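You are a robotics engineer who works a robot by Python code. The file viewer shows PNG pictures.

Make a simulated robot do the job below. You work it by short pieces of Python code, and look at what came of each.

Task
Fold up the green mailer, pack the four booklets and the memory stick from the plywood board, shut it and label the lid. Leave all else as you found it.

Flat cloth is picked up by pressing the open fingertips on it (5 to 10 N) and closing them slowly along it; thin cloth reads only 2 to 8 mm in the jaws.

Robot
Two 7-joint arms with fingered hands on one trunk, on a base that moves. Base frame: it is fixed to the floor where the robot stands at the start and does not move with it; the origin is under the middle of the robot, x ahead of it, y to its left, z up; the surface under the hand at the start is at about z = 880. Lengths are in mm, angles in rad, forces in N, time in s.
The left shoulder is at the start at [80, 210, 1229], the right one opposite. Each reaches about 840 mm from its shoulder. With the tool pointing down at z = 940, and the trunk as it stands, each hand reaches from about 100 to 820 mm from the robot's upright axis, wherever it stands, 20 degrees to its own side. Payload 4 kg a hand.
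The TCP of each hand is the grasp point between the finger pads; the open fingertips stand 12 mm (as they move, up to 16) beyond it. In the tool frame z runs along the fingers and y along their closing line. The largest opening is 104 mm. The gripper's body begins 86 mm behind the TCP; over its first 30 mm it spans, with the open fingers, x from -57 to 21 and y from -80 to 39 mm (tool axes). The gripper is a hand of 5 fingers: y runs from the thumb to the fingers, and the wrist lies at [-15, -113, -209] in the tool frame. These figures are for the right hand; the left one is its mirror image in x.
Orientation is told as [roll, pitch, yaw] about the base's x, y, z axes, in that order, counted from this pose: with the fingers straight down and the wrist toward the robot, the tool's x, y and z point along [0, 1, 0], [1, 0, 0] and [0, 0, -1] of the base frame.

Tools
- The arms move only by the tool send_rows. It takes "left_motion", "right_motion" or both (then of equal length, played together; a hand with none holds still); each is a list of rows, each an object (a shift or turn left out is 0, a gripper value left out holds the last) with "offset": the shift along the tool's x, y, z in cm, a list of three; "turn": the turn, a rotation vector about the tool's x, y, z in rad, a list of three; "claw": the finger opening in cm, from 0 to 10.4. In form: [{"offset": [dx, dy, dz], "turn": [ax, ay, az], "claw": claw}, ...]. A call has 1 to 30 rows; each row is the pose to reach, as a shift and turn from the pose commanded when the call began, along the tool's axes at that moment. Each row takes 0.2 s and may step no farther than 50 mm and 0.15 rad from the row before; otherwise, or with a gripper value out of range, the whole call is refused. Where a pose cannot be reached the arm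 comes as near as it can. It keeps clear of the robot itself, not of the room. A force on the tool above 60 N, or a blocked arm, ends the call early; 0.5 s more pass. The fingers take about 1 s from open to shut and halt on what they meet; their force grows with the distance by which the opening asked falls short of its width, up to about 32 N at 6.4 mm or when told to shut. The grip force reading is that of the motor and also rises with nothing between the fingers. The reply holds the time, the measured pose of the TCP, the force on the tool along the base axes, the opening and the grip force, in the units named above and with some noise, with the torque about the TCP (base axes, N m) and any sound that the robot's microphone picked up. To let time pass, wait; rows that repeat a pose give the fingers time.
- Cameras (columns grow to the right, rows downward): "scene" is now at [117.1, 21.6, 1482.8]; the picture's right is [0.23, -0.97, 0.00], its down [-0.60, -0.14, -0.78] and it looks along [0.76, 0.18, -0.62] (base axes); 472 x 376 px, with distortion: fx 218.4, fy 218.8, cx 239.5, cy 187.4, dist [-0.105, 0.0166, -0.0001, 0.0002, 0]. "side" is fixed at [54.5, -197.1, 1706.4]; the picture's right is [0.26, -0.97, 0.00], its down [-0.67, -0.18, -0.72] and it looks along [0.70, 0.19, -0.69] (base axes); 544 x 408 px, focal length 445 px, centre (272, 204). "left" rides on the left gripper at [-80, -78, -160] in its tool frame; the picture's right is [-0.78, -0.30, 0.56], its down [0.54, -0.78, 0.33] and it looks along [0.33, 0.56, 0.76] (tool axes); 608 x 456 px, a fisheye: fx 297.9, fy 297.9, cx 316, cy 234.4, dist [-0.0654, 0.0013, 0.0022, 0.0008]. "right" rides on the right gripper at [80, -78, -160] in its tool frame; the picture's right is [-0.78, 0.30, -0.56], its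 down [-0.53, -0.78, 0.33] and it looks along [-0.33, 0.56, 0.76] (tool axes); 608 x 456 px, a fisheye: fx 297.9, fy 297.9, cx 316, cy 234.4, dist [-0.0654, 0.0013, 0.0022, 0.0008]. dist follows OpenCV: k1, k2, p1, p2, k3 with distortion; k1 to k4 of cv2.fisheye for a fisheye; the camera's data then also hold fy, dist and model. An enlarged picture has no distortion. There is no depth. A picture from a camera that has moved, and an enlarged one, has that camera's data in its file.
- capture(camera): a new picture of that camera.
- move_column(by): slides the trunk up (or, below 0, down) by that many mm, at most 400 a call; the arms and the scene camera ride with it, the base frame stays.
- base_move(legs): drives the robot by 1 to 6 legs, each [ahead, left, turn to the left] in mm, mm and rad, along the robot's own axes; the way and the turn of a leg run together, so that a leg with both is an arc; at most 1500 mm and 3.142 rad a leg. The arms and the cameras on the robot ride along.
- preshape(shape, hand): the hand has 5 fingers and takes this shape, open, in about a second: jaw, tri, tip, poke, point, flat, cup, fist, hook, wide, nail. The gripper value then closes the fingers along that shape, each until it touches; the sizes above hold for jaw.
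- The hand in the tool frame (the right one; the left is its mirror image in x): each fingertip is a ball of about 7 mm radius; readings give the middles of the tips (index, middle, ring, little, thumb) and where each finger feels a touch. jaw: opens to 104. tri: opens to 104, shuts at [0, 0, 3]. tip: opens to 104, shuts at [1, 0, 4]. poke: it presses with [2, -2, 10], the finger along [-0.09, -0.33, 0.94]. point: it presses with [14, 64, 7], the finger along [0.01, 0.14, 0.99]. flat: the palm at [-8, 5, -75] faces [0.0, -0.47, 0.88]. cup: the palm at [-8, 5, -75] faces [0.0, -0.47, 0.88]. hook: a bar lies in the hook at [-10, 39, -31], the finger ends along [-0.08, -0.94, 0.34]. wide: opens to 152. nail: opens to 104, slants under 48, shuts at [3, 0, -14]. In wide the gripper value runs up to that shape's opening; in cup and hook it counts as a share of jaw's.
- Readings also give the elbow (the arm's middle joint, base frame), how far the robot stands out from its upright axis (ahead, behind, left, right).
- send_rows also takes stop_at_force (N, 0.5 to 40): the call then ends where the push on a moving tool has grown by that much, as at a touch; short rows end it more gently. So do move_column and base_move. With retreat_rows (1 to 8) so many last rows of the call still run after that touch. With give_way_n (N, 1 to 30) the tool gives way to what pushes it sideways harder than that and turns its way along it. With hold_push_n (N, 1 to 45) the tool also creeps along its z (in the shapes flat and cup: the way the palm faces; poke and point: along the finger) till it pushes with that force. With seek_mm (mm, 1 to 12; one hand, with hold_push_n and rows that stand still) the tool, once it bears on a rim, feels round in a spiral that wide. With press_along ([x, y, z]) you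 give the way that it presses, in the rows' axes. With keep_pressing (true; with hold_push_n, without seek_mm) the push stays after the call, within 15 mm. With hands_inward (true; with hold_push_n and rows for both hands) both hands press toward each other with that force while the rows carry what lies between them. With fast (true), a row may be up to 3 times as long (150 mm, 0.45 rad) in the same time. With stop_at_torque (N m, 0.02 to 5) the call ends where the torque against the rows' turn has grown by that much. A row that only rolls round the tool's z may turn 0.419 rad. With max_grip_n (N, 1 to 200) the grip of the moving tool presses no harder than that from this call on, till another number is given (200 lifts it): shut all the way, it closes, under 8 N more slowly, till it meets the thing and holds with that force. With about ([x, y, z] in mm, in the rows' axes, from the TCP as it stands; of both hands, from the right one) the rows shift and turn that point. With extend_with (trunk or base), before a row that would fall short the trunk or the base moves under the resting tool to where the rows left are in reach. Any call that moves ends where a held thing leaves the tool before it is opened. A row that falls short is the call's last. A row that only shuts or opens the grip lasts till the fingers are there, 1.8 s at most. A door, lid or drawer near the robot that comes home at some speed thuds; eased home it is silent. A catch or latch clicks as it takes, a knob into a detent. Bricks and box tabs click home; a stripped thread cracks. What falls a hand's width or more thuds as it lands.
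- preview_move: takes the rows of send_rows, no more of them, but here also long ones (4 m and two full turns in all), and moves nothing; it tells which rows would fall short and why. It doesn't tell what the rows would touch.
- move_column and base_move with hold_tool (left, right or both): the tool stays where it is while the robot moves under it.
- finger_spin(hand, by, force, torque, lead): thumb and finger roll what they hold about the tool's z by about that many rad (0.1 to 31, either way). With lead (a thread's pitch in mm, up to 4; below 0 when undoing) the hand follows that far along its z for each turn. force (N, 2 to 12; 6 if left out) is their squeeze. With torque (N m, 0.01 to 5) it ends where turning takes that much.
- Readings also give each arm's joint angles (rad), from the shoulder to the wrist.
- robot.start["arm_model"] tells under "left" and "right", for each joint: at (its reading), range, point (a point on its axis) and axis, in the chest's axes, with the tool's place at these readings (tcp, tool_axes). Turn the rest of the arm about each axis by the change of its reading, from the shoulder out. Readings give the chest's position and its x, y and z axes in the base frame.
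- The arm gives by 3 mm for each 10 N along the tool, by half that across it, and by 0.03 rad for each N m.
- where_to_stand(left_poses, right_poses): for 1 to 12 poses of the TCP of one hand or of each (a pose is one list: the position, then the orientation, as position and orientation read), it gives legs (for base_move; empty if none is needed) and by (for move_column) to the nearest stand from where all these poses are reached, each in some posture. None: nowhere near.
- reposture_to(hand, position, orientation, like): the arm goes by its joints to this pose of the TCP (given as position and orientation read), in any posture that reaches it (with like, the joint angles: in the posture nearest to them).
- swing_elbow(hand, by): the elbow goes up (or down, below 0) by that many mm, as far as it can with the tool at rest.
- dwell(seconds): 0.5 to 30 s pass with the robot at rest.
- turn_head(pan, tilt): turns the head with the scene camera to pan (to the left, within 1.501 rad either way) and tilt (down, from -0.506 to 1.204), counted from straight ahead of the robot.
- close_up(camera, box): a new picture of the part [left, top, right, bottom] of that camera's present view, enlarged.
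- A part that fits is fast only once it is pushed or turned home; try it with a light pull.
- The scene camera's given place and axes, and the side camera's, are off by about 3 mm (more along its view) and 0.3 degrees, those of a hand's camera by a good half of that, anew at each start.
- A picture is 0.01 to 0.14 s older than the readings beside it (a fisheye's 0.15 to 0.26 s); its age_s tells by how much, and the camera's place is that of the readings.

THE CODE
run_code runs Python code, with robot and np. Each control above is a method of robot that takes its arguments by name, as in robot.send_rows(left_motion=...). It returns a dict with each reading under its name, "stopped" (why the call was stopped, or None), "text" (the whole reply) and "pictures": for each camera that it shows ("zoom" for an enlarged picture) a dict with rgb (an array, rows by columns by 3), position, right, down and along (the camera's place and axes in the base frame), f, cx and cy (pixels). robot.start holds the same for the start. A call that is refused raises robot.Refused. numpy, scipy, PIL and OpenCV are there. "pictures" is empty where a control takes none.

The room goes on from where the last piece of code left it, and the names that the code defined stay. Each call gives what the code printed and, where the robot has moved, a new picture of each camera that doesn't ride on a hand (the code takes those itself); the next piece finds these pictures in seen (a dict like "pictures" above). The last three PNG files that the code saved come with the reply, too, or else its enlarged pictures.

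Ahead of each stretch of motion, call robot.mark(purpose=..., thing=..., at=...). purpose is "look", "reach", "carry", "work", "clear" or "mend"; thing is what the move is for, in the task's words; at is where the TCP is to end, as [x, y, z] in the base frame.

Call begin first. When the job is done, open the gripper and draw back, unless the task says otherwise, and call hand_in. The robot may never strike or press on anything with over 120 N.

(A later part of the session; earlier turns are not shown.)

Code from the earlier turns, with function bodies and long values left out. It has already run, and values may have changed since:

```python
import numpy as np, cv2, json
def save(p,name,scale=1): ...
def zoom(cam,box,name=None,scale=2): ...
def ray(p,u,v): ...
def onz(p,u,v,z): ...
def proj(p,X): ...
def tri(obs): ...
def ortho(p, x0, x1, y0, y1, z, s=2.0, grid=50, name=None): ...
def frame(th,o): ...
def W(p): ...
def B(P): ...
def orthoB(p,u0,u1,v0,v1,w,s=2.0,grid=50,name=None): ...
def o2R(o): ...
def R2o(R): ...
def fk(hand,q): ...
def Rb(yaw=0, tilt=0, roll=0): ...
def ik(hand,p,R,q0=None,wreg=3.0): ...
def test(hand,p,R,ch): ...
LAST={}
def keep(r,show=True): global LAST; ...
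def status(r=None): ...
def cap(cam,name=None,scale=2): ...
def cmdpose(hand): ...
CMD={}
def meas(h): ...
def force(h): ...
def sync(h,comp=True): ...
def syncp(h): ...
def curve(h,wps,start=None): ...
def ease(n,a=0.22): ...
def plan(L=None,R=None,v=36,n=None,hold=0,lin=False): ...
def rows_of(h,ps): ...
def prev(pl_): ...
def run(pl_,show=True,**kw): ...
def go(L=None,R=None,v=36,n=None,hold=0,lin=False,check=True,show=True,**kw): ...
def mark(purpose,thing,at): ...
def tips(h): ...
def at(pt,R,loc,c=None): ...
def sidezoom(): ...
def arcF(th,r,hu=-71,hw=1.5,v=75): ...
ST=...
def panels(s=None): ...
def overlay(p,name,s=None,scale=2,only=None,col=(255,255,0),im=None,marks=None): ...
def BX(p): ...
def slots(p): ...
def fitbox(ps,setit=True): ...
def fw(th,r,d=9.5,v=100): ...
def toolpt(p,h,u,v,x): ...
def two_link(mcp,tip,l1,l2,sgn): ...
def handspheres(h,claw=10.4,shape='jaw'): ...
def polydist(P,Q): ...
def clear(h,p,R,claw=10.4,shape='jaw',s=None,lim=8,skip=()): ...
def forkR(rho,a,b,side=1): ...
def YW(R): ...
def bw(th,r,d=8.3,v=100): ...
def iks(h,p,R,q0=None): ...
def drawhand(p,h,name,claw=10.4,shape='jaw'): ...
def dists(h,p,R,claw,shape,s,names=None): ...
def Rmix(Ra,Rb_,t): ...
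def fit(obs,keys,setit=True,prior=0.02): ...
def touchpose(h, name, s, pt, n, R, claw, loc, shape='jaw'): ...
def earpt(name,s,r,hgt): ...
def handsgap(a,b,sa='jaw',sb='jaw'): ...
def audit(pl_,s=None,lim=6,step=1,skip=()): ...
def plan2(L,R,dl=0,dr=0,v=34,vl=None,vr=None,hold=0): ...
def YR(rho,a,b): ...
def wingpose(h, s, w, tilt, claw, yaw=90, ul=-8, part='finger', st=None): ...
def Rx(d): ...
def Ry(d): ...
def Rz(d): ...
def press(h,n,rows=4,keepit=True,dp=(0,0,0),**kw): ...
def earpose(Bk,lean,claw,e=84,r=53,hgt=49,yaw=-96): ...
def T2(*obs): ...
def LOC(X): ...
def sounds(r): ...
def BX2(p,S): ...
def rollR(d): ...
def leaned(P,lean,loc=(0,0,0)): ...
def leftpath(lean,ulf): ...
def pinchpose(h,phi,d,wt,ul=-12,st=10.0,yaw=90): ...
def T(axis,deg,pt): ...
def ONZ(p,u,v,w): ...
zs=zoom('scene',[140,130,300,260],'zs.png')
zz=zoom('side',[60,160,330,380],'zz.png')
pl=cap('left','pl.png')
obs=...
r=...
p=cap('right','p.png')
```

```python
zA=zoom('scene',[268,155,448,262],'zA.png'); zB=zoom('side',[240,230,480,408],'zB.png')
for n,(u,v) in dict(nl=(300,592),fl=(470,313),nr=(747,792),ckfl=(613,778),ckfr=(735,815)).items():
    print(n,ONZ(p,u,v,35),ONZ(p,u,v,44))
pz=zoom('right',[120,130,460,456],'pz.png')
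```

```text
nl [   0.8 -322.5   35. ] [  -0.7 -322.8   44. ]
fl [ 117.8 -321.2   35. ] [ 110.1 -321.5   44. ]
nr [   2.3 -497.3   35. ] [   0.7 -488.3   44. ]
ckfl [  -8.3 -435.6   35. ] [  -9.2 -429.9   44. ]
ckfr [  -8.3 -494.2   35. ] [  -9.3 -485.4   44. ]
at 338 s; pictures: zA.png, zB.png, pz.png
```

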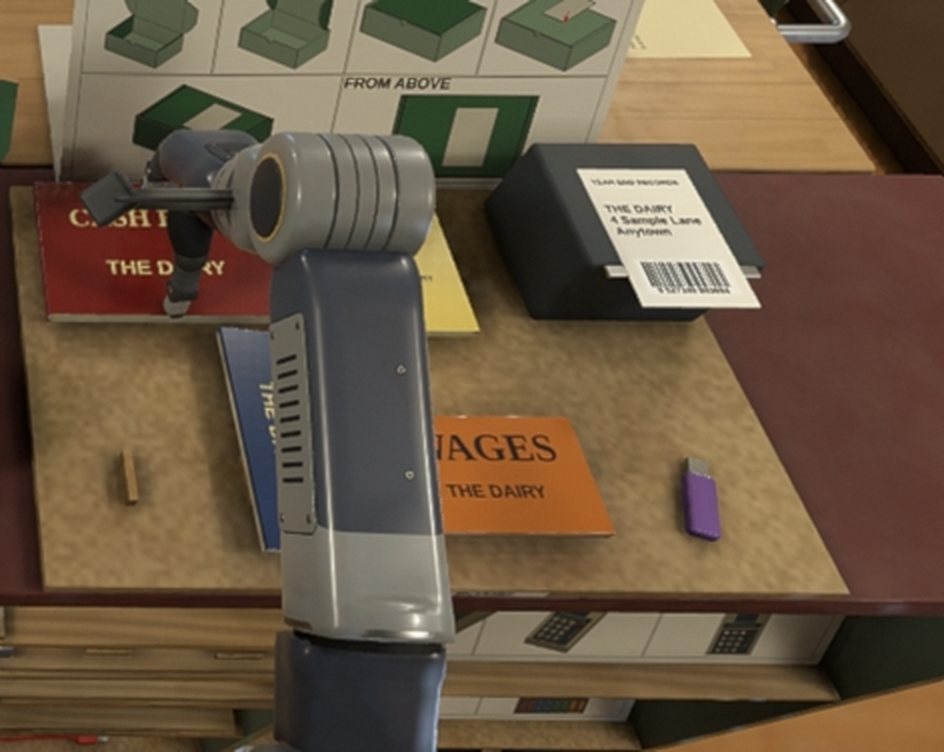

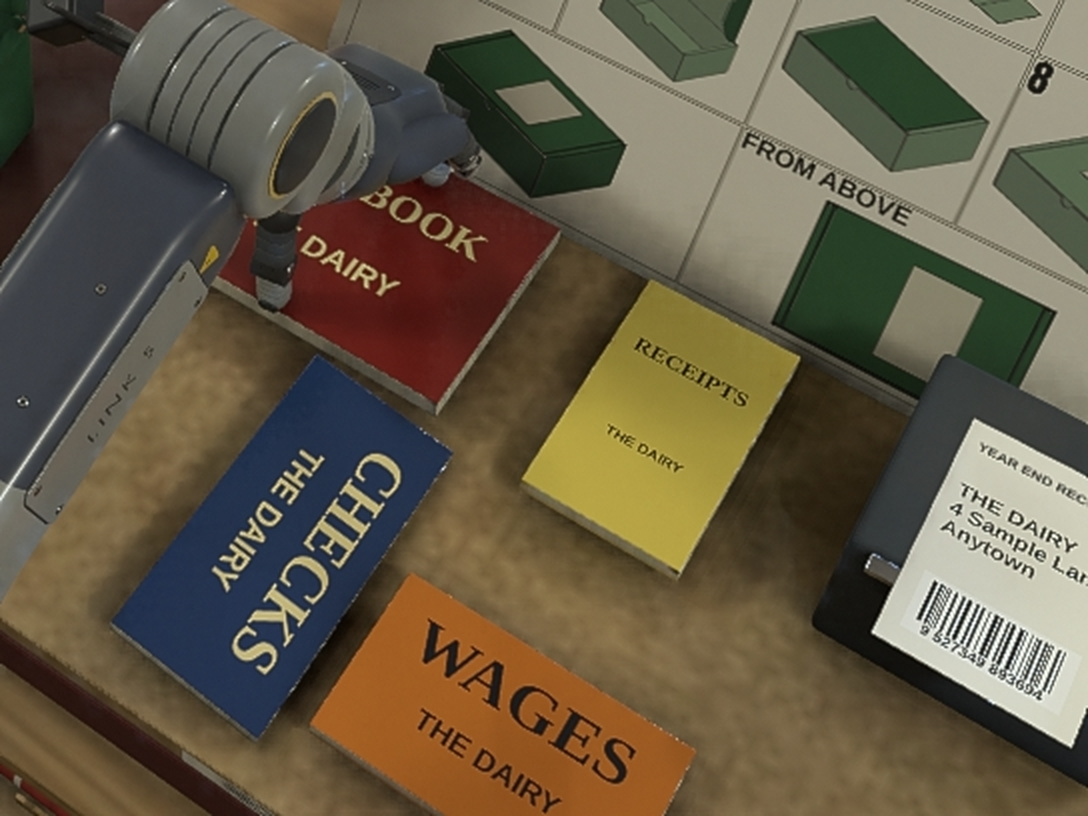

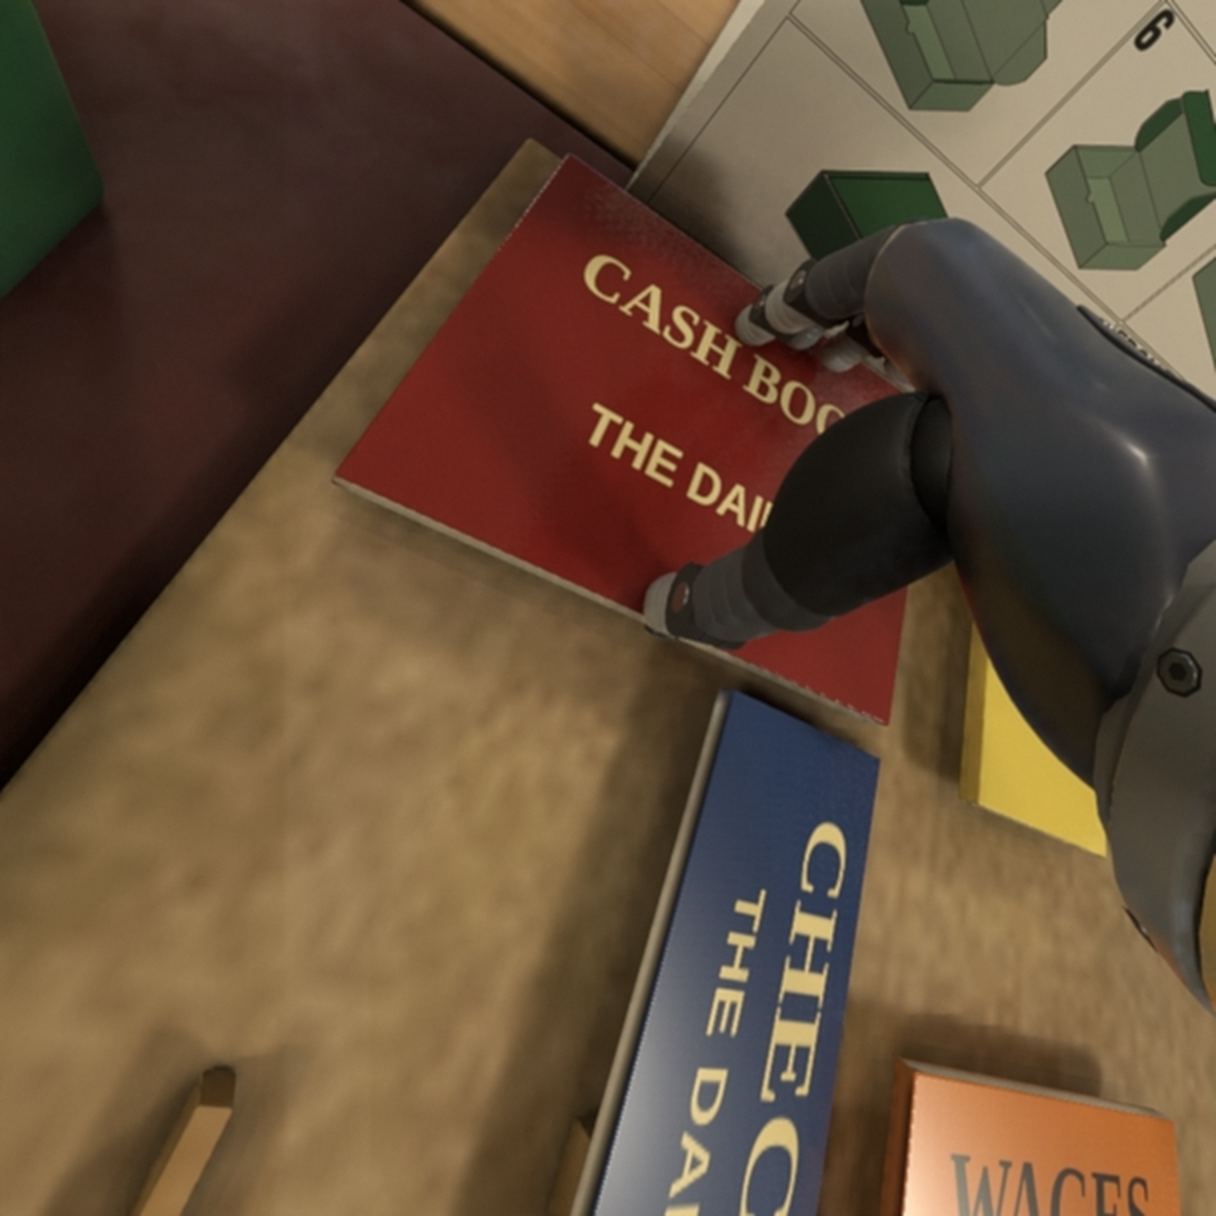

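```python
for n,o in dict(cash_nl=[(pz,336,473),(zA,47,314)],cash_nl_bot=[(pz,334,482),(zA,48,321)],cash_fl=[(pz,569,153),(zA,35,183)],cash_nr=[(pz,889,721),(zB,436,400)],
 ck_fl=[(pz,728,692),(zA,222,328),(zB,317,355)],ck_fr=[(pz,880,760),(zB,452,453)],w_fl=[(pz,915,1070),(zB,411,574)],rec_nl=[(pz,978,803),(zB,524,482)],rec_nlb=[(pz,960,796),(zB,522,492)],
 board_fl=[(pz,529,138),(zA,10,186)],slat_top=[(pz,214,1104),(zA,126,449)],
 w_fr=[(zA,568,417),(zB,696,751)],rec_nr=[(zA,479,331),(zB,678,566)],lab_nl=[(zA,641,306),(zB,872,634)],lab_fl=[(zA,577,169),(zB,974,418)]).items():
    print(n,*T2(*o))
print(B(zA['position']),B(zB['position']),B(pz['position']))
```

```text
cash_nl [   1.1 -321.5   36.1] [0.6, 0.6]
cash_nl_bot [   0.1 -322.6   28.8] [1.3, 1.3]
cash_fl [ 111.5 -321.6   44.9] [1.4, 1.4]
cash_nr [   1.5 -496.2   34.9] [0.9, 0.9]
ck_fl [  -8.6 -441.    32.6] [3.5, 4.9, 2.0]
ck_fr [  -7.7 -511.7   17.7] [0.9, 0.9]
w_fl [ -74.6 -528.8   29.3] [1.2, 1.2]
rec_nl [  -9.3 -546.8   30.3] [0.7, 0.7]
rec_nlb [  -8.9 -547.1   22.1] [1.0, 1.0]
board_fl [ 129.1 -306.9   18.6] [1.6, 1.6]
slat_top [ -96.2 -366.4   21.7] [1.8, 1.8]
w_fr [ -81.1 -658.2   42.9] [0.3, 0.3]
rec_nr [ -16.4 -619.5   45.6] [0.3, 0.3]
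lab_nl [ -27.9 -694.9   96.3] [0.6, 0.6]
lab_fl [  83.  -693.9  100.6] [0.6, 0.6]
[-373.5 -196.3  650.2] [-479.8 -682.4  826.4] [ -26.5 -328.6  203.6]
at 338 s; pictures: none, as the robot has not moved
```

```python
mark('mend','cash book (booklet)',(60,-407,28.5))
r=go(R=[((58,-407,44),Rb(0,0),13.0)],n=2,hold=2,show=False)
r=go(R=[((60,-407,28.5),Rb(0,0),13.0)],n=3,stop_at_force=4)
if not r['stopped']:
    r=go(R=[((60,-407,28.5),Rb(0,0),9.8)],n=2,hold=2,max_grip_n=20)
p=cap('right','p.png')
```

```text
preview: every row is in reach
preview: every row is in reach
t=341.1 stopped=None
 L p=[-137.2   84.3  125.1] rpy=[  0.1 -17.9 -70.1] F=[-0.4 -0.4  0.9] w=21.1 g=0.1 q=[-1.3, -0.9, 1.58, 1.79, 1.84, -1.46, -1.32] elb=[-478.  233.  236.]
 R p=[  58.5 -409.6   29.2] rpy=[ 0.1 -0.1 -0.1] F=[ 0.7 -1.6 -0.6] w=123.8 g=0.0 q=[0.11, 0.26, -0.07, 1.63, 0.04, -1.24, -0.03] elb=[-335. -414.  127.]
  * right joints allow a turn about the tool's z of: [2.967, -2.967]
preview: every row is in reach
t=342.9 stopped=None
 L p=[-137.5   84.3  125.1] rpy=[  0.1 -17.9 -70.1] F=[-0.9 -0.   0.6] w=21.1 g=0.1 q=[-1.3, -0.9, 1.58, 1.79, 1.84, -1.46, -1.32] elb=[-478.  233.  236.]
 R p=[  58.6 -408.9   30.4] rpy=[ 0.2 -0.1 -0. ] F=[-1.4  0.4  3.5] w=115.1 g=19.9 q=[0.11, 0.26, -0.07, 1.63, 0.04, -1.25, -0.03] elb=[-335. -414.  127.]
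  * left_mean force: [0.12, -0.11, 0.13]
  * right_mean force: [0.08, -0.17, 1.28]
  * right_touch: [[6.2, 60.6, -4.9], [-11.7, 61.2, 0.9], [-27.7, 60.2, -4.2], None, [0.9, -58.7, -4.2]]
  * right joints allow a turn about the tool's z of: [2.967, -2.967]
at 343 s; pictures: scene, side, p.png
```

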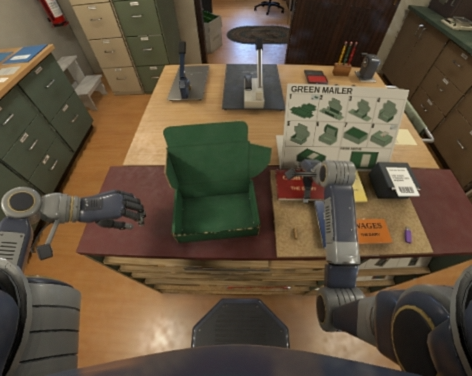

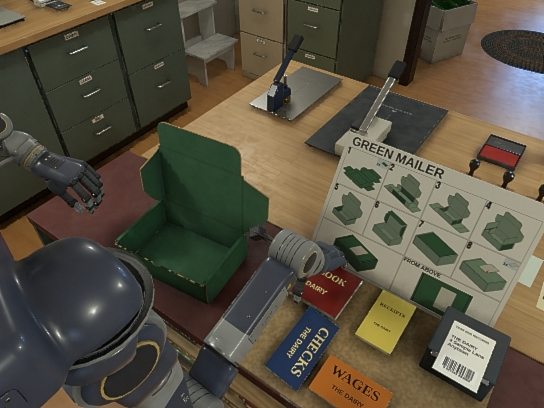

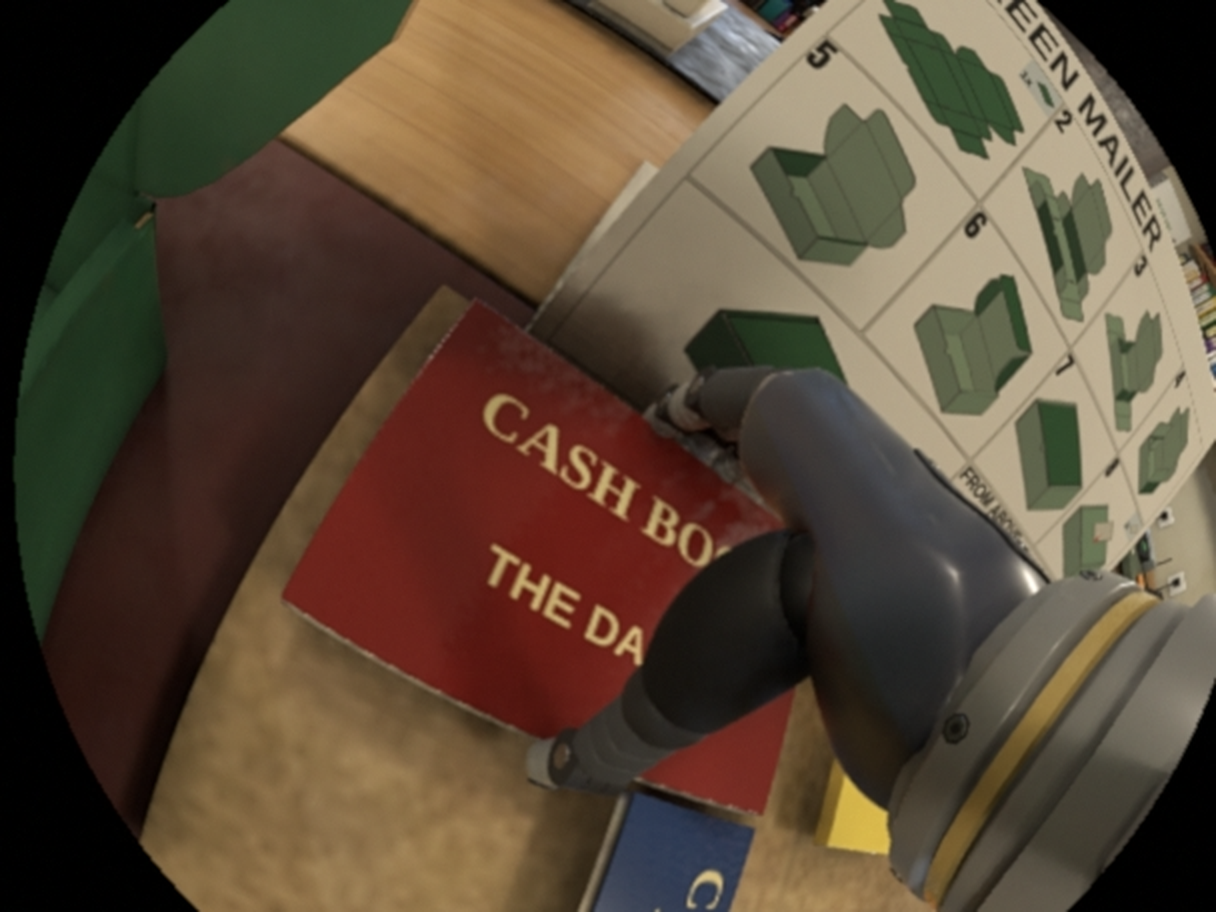

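```python
z1=zoom('side',[275,265,365,333],'z1.png'); z2=zoom('scene',[270,160,345,220],'z2.png')
print(LAST['text'])
```

```text
time_s: 342.9
left_position: [648.8, 396.0, 1005.1]
left_orientation: [0.002, -0.313, -1.59]
left_wrist_force: [-0.8, 0.3, 0.6]
left_mean force: [0.12, -0.11, 0.13]
left_moment: [0.01, -0.01, -0.02]
left_width: 21.1
left_gripper_force: 0.1
left_shape: jaw
left_fingertips: [[-6.3, 17.0, 4.3], [11.2, 17.2, 3.8], [26.9, 18.0, 0.6], [41.5, 20.2, -13.2], [0.4, -17.9, 3.0]]
left_joint angles: [-1.3, -0.904, 1.583, 1.787, 1.843, -1.461, -1.319]
left_elbow: [384.3, 656.7, 1115.8]
right_position: [655.2, -134.7, 910.4]
right_orientation: [0.004, -0.002, -0.367]
right_wrist_force: [-1.2, 0.9, 3.5]
right_mean force: [0.08, -0.17, 1.28]
right_moment: [0.11, 0.05, 0.06]
right_width: 115.1
right_gripper_force: 19.9
right_shape: wide
right_fingertips: [[6.9, 65.4, -0.8], [-10.3, 65.5, 0.6], [-27.8, 64.3, -3.0], [-41.9, 57.1, -19.3], [0.8, -64.4, -0.9]]
right_touch: [[6.2, 60.6, -4.9], [-11.7, 61.2, 0.9], [-27.7, 60.2, -4.2], -, [0.9, -58.7, -4.2]]
right_joint angles: [0.11, 0.26, -0.07, 1.634, 0.04, -1.246, -0.031]
right_elbow: [285.7, 1.1, 1006.7]
right joints allow a turn about the tool's z of: [2.967, -2.967]
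trunk travel left (down, up): [-675.0, 165.0]
robot x, y, heading: [233.7, 254.1, -0.366]
stands out: [610.0, 270.0, 504.0, 280.0]
chest position: [235.7, 252.2, 1301.6]
chest axes: [[0.9353, -0.354, -0.0011], [0.354, 0.9353, -0.0008], [0.0014, 0.0004, 1.0]]
head pan, tilt: [0.002, 0.979]
at 343 s; pictures: z1.png, z2.png
```

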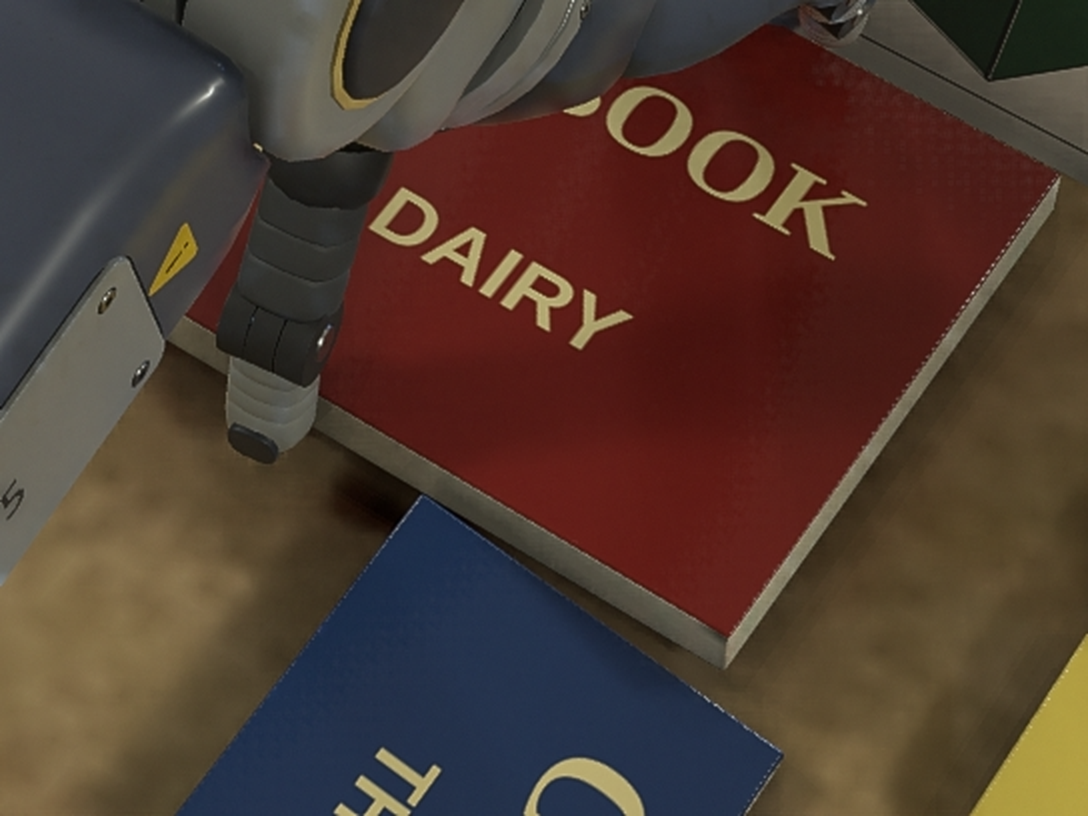

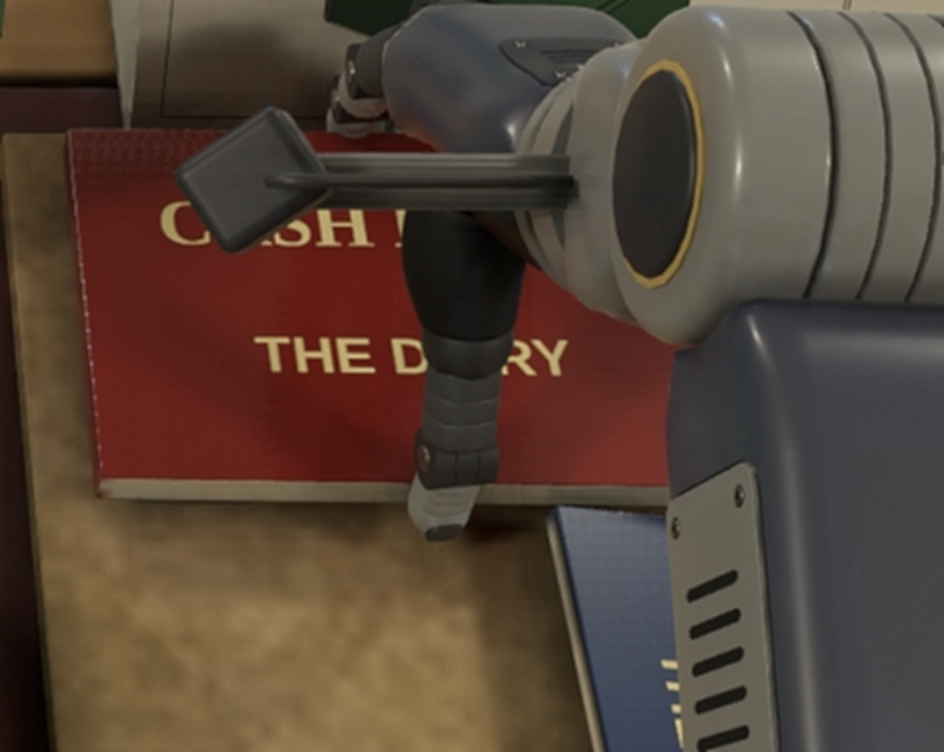

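```python
mark('carry','cash book (booklet)',BX((0,0,12)))
r=go(R=[((58,-407,45),Rb(0,0),9.8),((40,-405,70),Rb(0,0),9.8)],v=16,hold=0)
p=cap('right','p.png')
```

```text
preview: every row is in reach
t=344.1 stopped=None
 L p=[-137.2   84.2  125.1] rpy=[  0.1 -17.9 -70.1] F=[ 0.1 -0.3  0.3] w=21.1 g=0.1 q=[-1.3, -0.9, 1.58, 1.79, 1.84, -1.46, -1.32] elb=[-478.  233.  236.]
 R p=[  39.7 -405.6   70.1] rpy=[ 0.1  0.  -0.1] F=[-0.4 -0.6 -1.6] w=114.0 g=20.1 q=[0.11, 0.26, -0.07, 1.78, 0.03, -1.4, -0.02] elb=[-336. -415.  124.]
  * right_touch: [[6.2, 62.3, -3.7], [-11.5, 62.1, 0.4], [-27.0, 62.2, -4.0], None, [1.1, -58.3, -2.5]]
  * right joints allow a turn about the tool's z of: [3.316, -3.316]
at 344 s; pictures: scene, side, p.png
```

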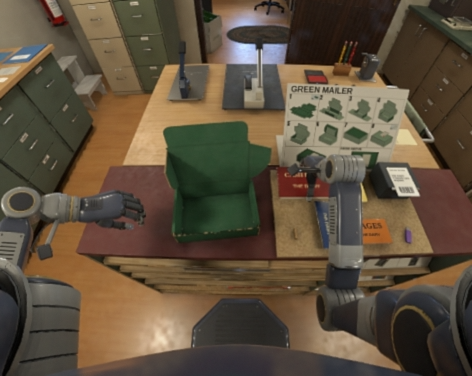

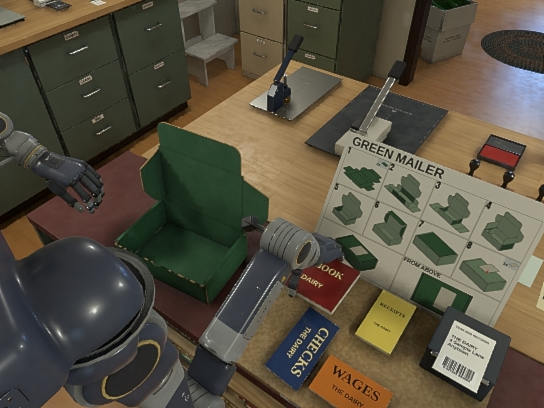

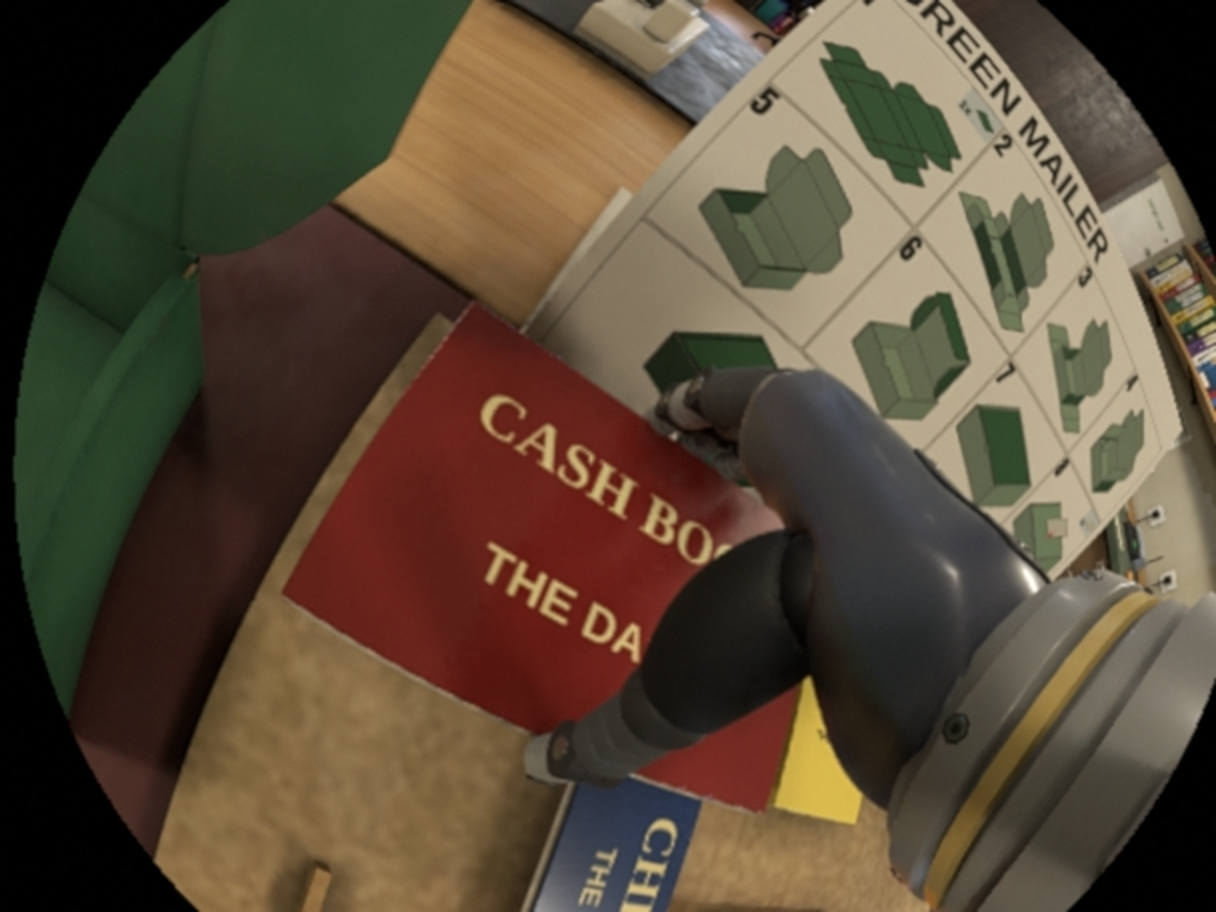

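```python
yw=ST['yaw']; Rk=Rb(yw,0)
wp=[(BX((15,-255,104)),Rb(3,0),9.8),(BX((-8,-150,112)),Rk,9.8),(BX((-5,-30,108)),Rk,9.8),(BX((-3,0,85)),Rk,9.8),(BX((-3,1,45)),Rk,9.8)]
pl_=plan(R=wp,v=32)
for p_,R_,c in pl_['right']: print(np.round(LOC(p_)),clear('right',p_,R_,10.4,lim=10))
print(clear('right',BX((-3,1,11.5)),Rk,10.4,lim=14))
print(prev(pl_))
```

```text
[  49. -288.   77.] 
[  35. -278.   89.] 
[  19. -261.  102.] 
[   7. -237.  107.] 
[  -1. -205.  110.] 
[  -7. -171.  112.] 
[  -8. -138.  112.] 
[  -8. -105.  112.] 
[ -7. -72. 111.] 
[ -6. -40. 109.] 
[-4. -9. 98.] 
[-3.  0. 76.] 
[-3.  1. 57.] t1:F=10 t2:F=10
[-3.  1. 45.] t1:F=6 t2:F=8
mT:base=-2 m3:base=-2 t2:base=-2 iT:base=-2 tT:base=-2 i3:base=-2 mT:table=1 m3:table=1 t2:table=1
preview: every row is in reach
True
at 344 s; pictures: scene, side
```

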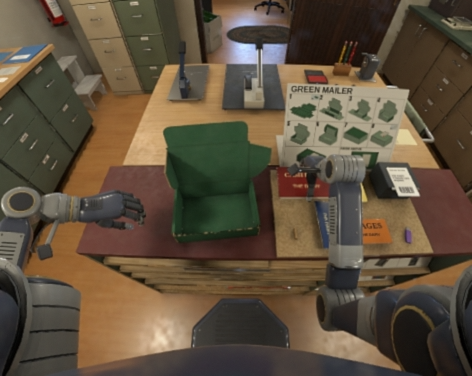

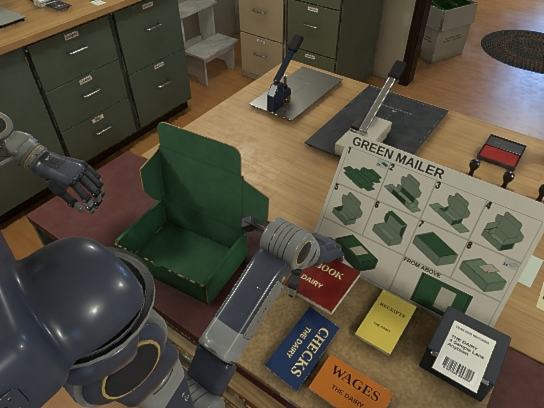

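```python
for x in (-3,0,2):
    for w_ in (45,30,11.5): print(x,w_,clear('right',BX((x,1,w_)),Rk,10.4,lim=14,skip=('base',)))
wp=[(BX((15,-255,104)),Rb(3,0),9.8),(BX((-8,-150,112)),Rk,9.8),(BX((-5,-30,108)),Rk,9.8),(BX((-2,0,85)),Rk,9.8),(BX((-1,1,50)),Rk,9.8)]
r=go(R=wp,v=32)
p=cap('right','p.png'); zs=zoom('scene',[140,130,300,260],'zs.png')
```

```text
-3 45 t1:F=6 t2:F=8 tT:F=10
-3 30 t1:F=5 t2:F=7 tT:F=9
-3 11.5 mT:table=1 m3:table=1 t2:table=1 iT:table=1 tT:table=1 i3:table=2 t1:F=4 rT:table=5 r3:table=5
0 45 t1:F=9 t2:F=11 tT:F=13 rT:B=14 mT:B=14 r3:B=14 iT:B=14
0 30 t1:F=8 t2:F=10 tT:F=12 rT:B=13 mT:B=13 r3:B=13 iT:B=13 m2:B=13 m3:B=13
0 11.5 mT:table=1 m3:table=1 t2:table=1 iT:table=1 tT:table=1 i3:table=2 rT:table=5 r3:table=5 t1:F=7
2 45 t1:F=11 rT:B=12 mT:B=12 r3:B=12 iT:B=12 m2:B=12 m3:B=12 i3:B=12 t2:F=13
2 30 t1:F=10 rT:B=11 mT:B=11 r3:B=11 iT:B=11 m2:B=11 m3:B=11 i3:B=11 t2:F=12
2 11.5 mT:table=1 m3:table=1 t2:table=1 iT:table=1 tT:table=1 i3:table=2 rT:table=5 r3:table=5 t1:F=9
preview: every row is in reach
t=347.4 stopped=None
 L p=[-137.2   84.5  125. ] rpy=[  0.1 -17.9 -70.1] F=[ 0.  -0.3 -0.7] w=21.1 g=0.0 q=[-1.3, -0.9, 1.58, 1.79, 1.84, -1.46, -1.32] elb=[-478.  233.  236.]
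 R p=[ -52.  -120.2   49.7] rpy=[ 0.1 -0.   6.2] F=[-0.2  0.5 -1.9] w=113.2 g=19.9 q=[-0.49, 0.34, -0.44, 1.64, -0.32, -1.5, 0.79] elb=[-314. -376.  133.]
  * right_touch: [[7.2, 60.1, -3.3], [-11.4, 60.7, 1.6], [-26.7, 61.0, -4.3], None, [-0.4, -59.6, -3.5]]
  * right joints allow a turn about the tool's z of: [2.618, -3.84]
at 347 s; pictures: scene, side, p.png, zs.png
```

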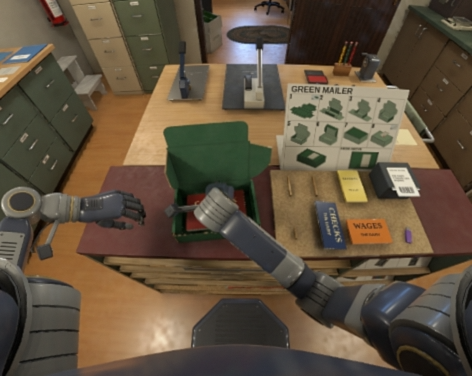

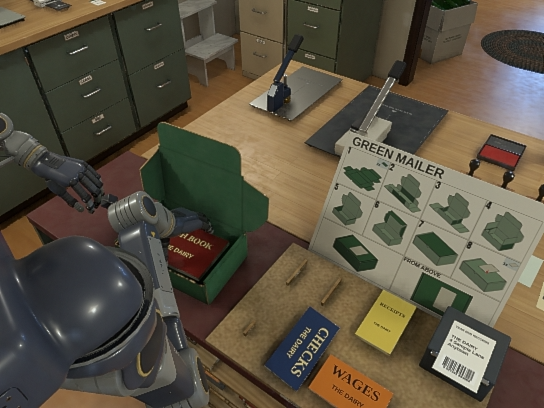

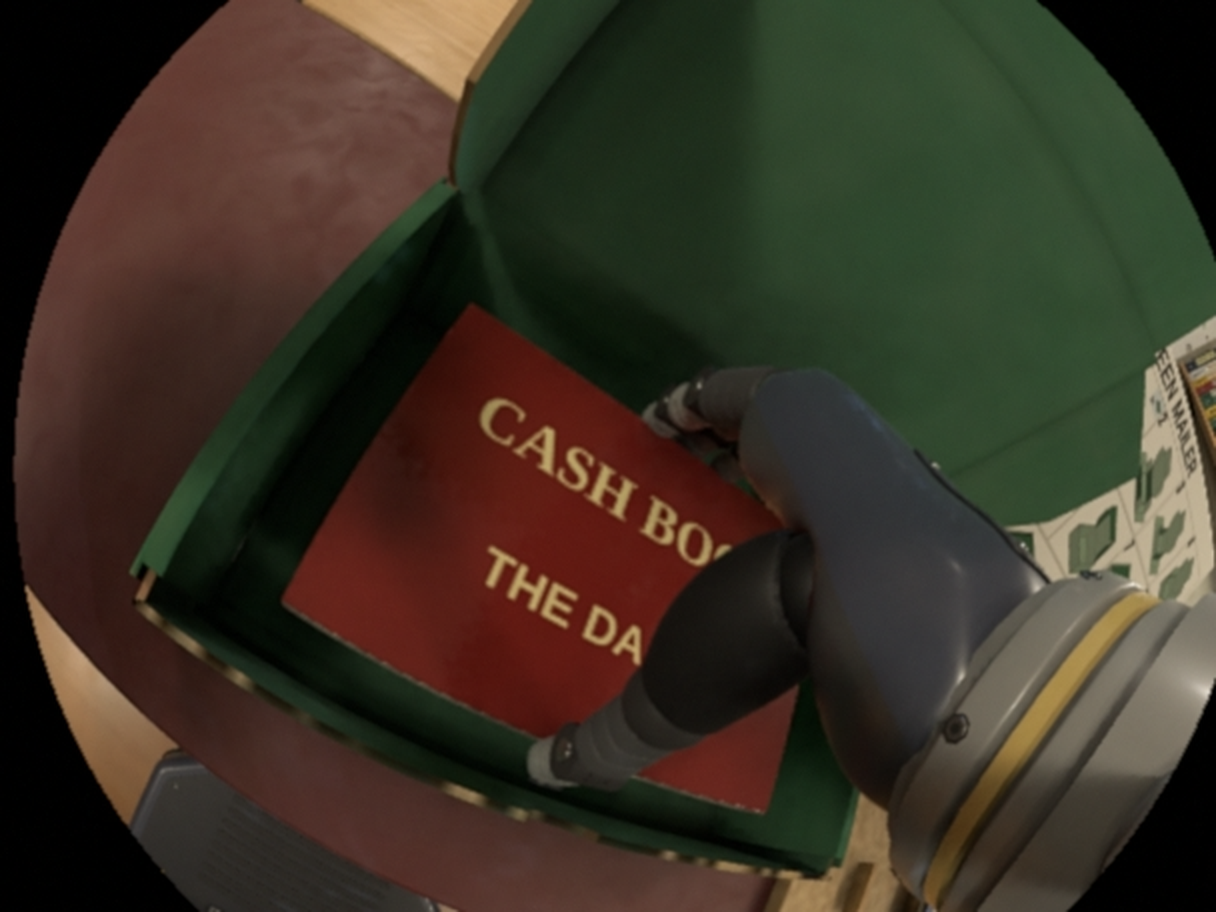

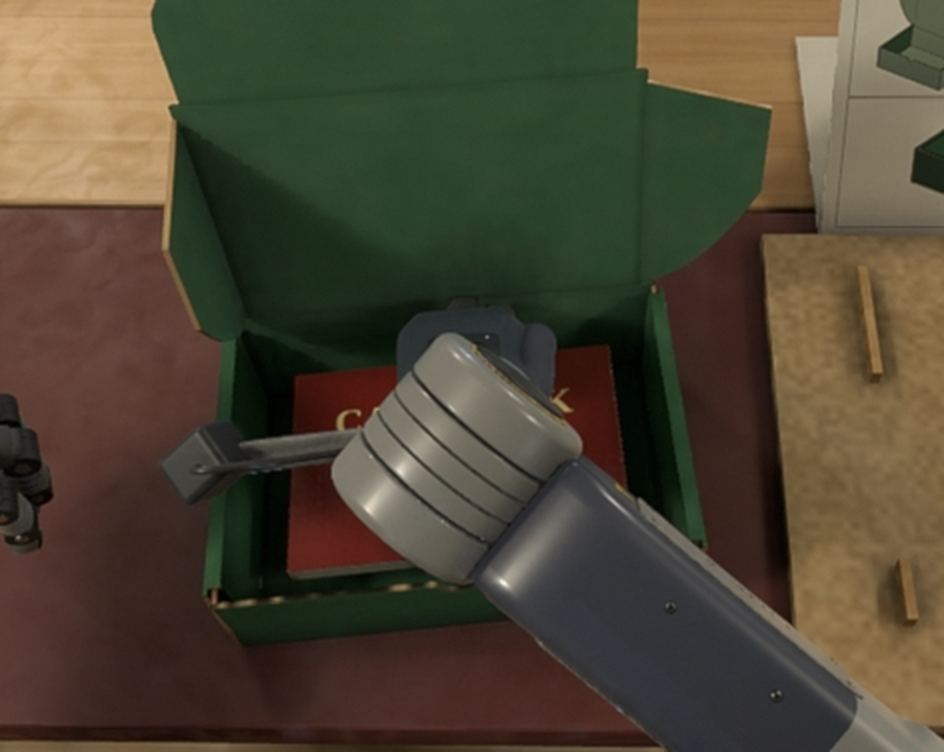

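```python
r=go(R=[(BX((1,1,22)),Rk,9.8)],n=2,show=False)
r=go(R=[(BX((1,1,9)),Rk,9.8)],n=3,lin=True,stop_at_force=3)
pp=CMD['right'][0]
mark('clear','cash book (booklet)',pp+[0,0,90])
r=go(R=[(pp+[0,0,0.5],Rk,12.5)],n=2,hold=1)
p=cap('right','p.png')
zA=zoom('scene',[268,155,448,262],'zA.png'); zB=zoom('side',[240,230,480,408],'zB.png')
```

```text
preview: every row is in reach
preview: every row is in reach
t=349.6 stopped=stopped in row 3 (right hand): the force on the tool changed by as much as was asked; the commanded pose now lies on the row's line, as far along as the tool got
 L p=[-137.1   84.6  124.9] rpy=[  0.1 -17.9 -70.1] F=[0.2 0.4 0.9] w=21.1 g=0.1 q=[-1.3, -0.9, 1.58, 1.79, 1.84, -1.46, -1.32] elb=[-478.  233.  236.]
 R p=[ -50.3 -119.9   12. ] rpy=[ 0.1 -0.1  6.2] F=[ 0.6 -0.4 -0.3] w=114.0 g=19.8 q=[-0.48, 0.3, -0.45, 1.55, -0.35, -1.38, 0.83] elb=[-327. -384.  133.]
  * right_touch: [[6.4, 61.2, -2.8], [-10.7, 61.6, 2.0], [-26.7, 59.3, -3.5], None, [0.7, -58.1, -2.7]]
  * right joints allow a turn about the tool's z of: [2.443, -3.665]
  * stopped in row 3 (right hand): the force on the tool changed by as much as was asked; the commanded pose now lies on the row's line, as far along as the tool got
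preview: every row is in reach
t=351.3 stopped=None
 L p=[-137.3   84.5  125. ] rpy=[  0.1 -17.9 -70.1] F=[-0.1 -0.  -0.9] w=21.1 g=0.0 q=[-1.3, -0.9, 1.58, 1.79, 1.84, -1.46, -1.32] elb=[-478.  233.  236.]
 R p=[ -49.1 -119.9   12.4] rpy=[ 0.1 -0.1  6.2] F=[-0.7 -0.3 -1.1] w=126.1 g=0.1 q=[-0.48, 0.3, -0.45, 1.56, -0.35, -1.38, 0.83] elb=[-326. -382.  128.]
  * right_touch: [None, [-11.1, 82.4, -18.3], None, None, [3.7, -76.8, 1.0]]
  * right joints allow a turn about the tool's z of: [2.443, -3.665]
at 352 s; pictures: scene, side, p.png, zA.png, zB.png
```

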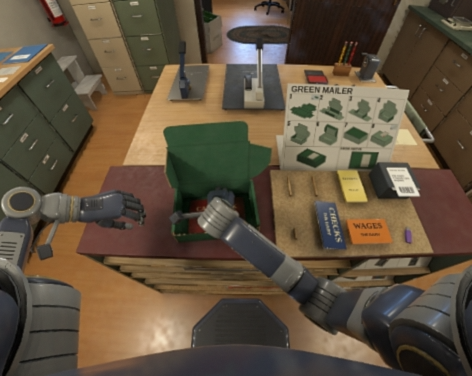

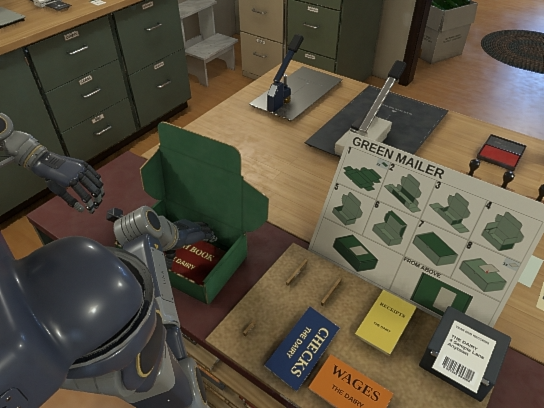

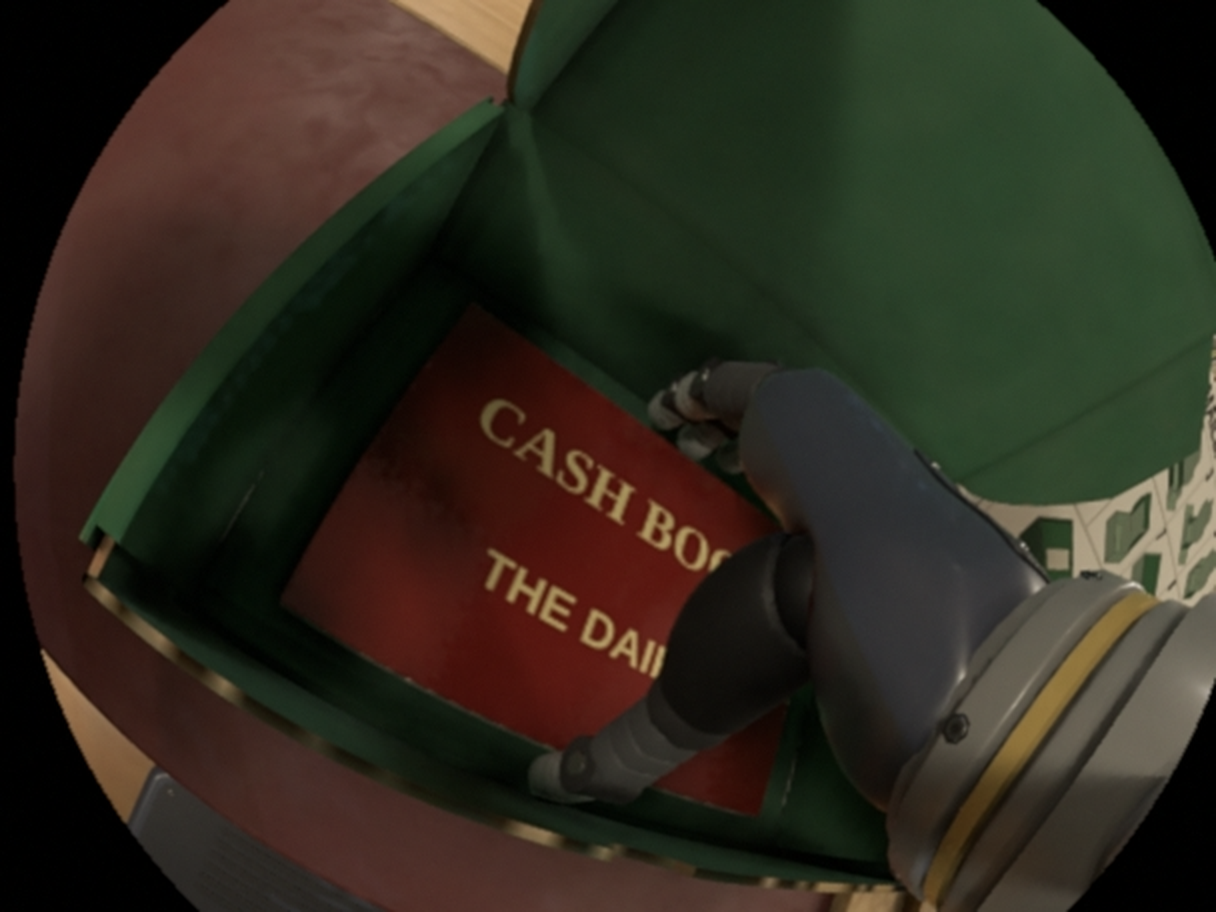

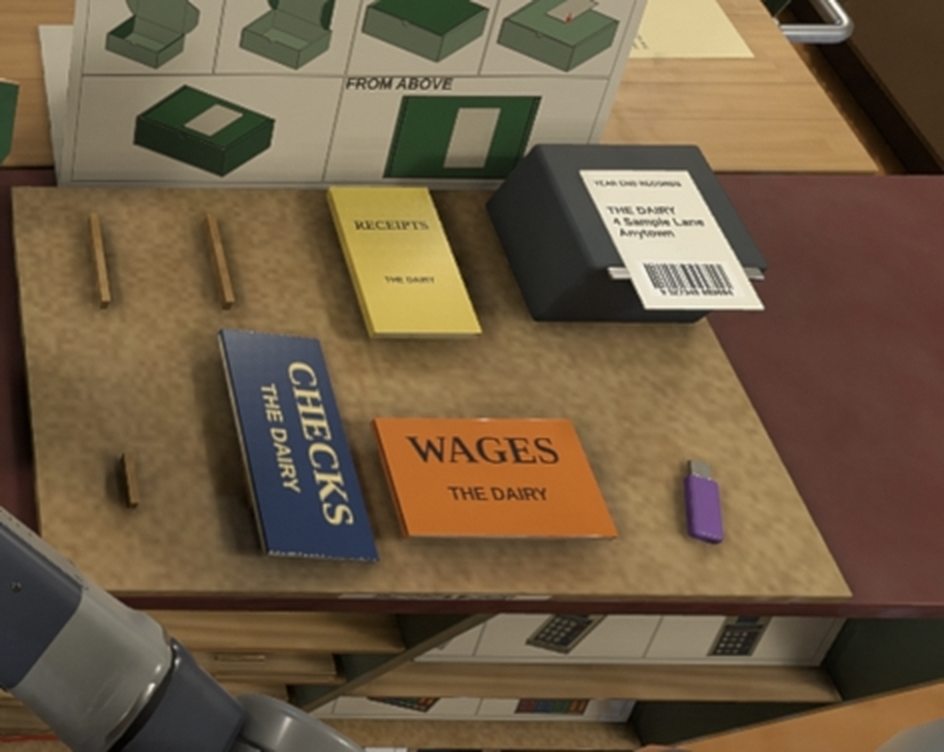

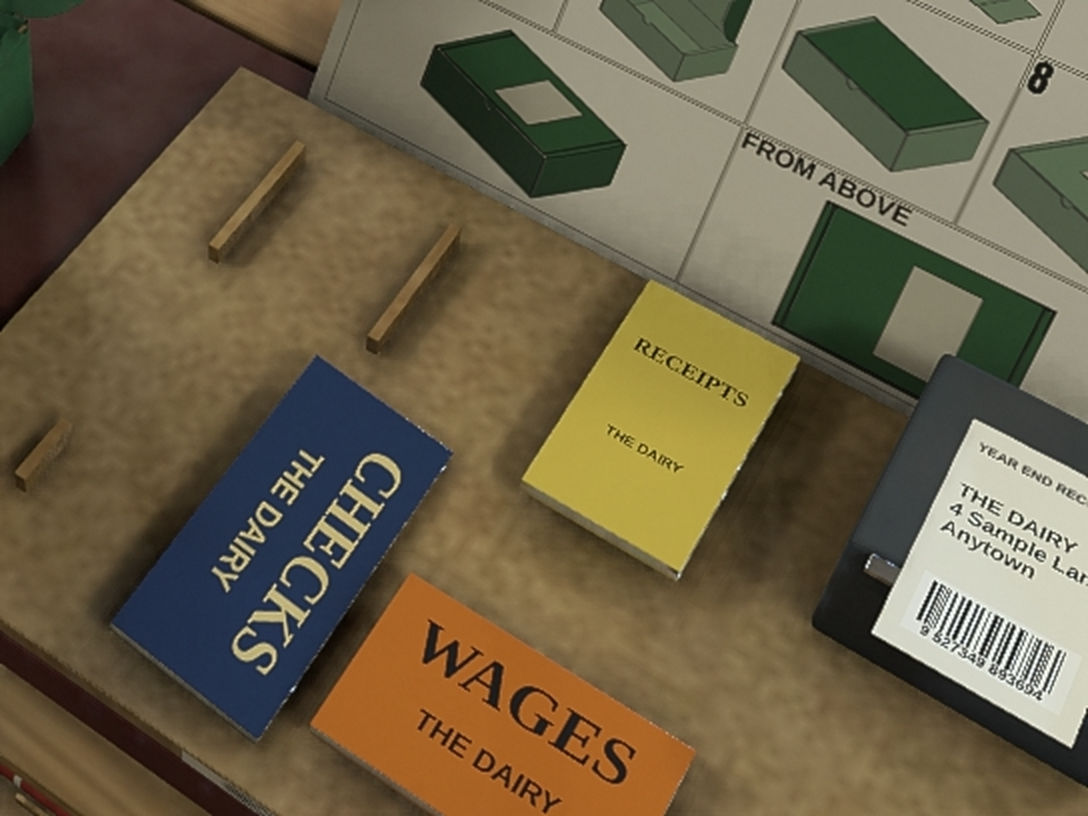

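```python
for n,o in dict(wfl=((374,419),(411,574)),wfr=((571,419),(696,751)),wnl=((407,535),(311,724)),rnl=((369,333),(524,482)),rnr=((481,333),(678,566)),rfl=((328,189),(650,281)),rfr=((428,188),(800,357))).items():
    print(n,ONZ(zA,*o[0],31),ONZ(zB,*o[1],31))
pp=CMD['right'][0]
r=go(R=[(pp+[0,0,14],Rk,12.1)],n=2,show=False)
mark('reach','Wages booklet',(-114,-590,29.5))
wp=[(BX((0,0,60)),Rk,10.4),(BX((-8,-35,102)),Rk,9.8),(BX((-35,-150,108)),Rb(4,0),9.8),((-105,-480,92),Rb(0,0),9.8),((-114,-588,58),Rb(0,0),9.8)]
pl_=plan(R=wp,v=42); audit(pl_,lim=5); r=run(pl_)
p=cap('right','p.png'); pz=zoom('right',[120,130,460,456],'pz.png')
```

```text
wfl [ -75.9 -535.3   31. ] [ -76.6 -528.7   31. ]
wfr [ -75. -668.   31.] [ -75.4 -657.9   31. ]
wnl [-155.7 -534.2   31. ] [-155.3 -528.9   31. ]
rnl [  -9.1 -550.    31. ] [ -10.4 -546.8   31. ]
rnr [  -8.5 -629.6   31. ] [  -7.3 -618.3   31. ]
rfl [ 120.9 -553.2   31. ] [ 118.7 -544.9   31. ]
rfr [ 122.4 -631.7   31. ] [ 120.6 -619.3   31. ]
preview: every row is in reach
preview: every row is in reach
t=356.8 stopped=None
 L p=[-136.9   83.2  124.3] rpy=[  0.1 -17.9 -70.1] F=[ 0.  -0.1 -0.4] w=21.1 g=0.0 q=[-1.3, -0.9, 1.58, 1.79, 1.84, -1.46, -1.32] elb=[-478.  233.  236.]
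 R p=[-115.7 -589.8   58.9] rpy=[ 0.1 -0.1  0.1] F=[-0.1 -0.6  0.6] w=97.1 g=0.1 q=[0.45, 0.05, 0.45, 1.97, 0.47, -1.58, -0.79] elb=[-394. -400.  120.]
  * right joints allow a turn about the tool's z of: [4.363, -0.698]
at 357 s; pictures: scene, side, p.png, pz.png
```

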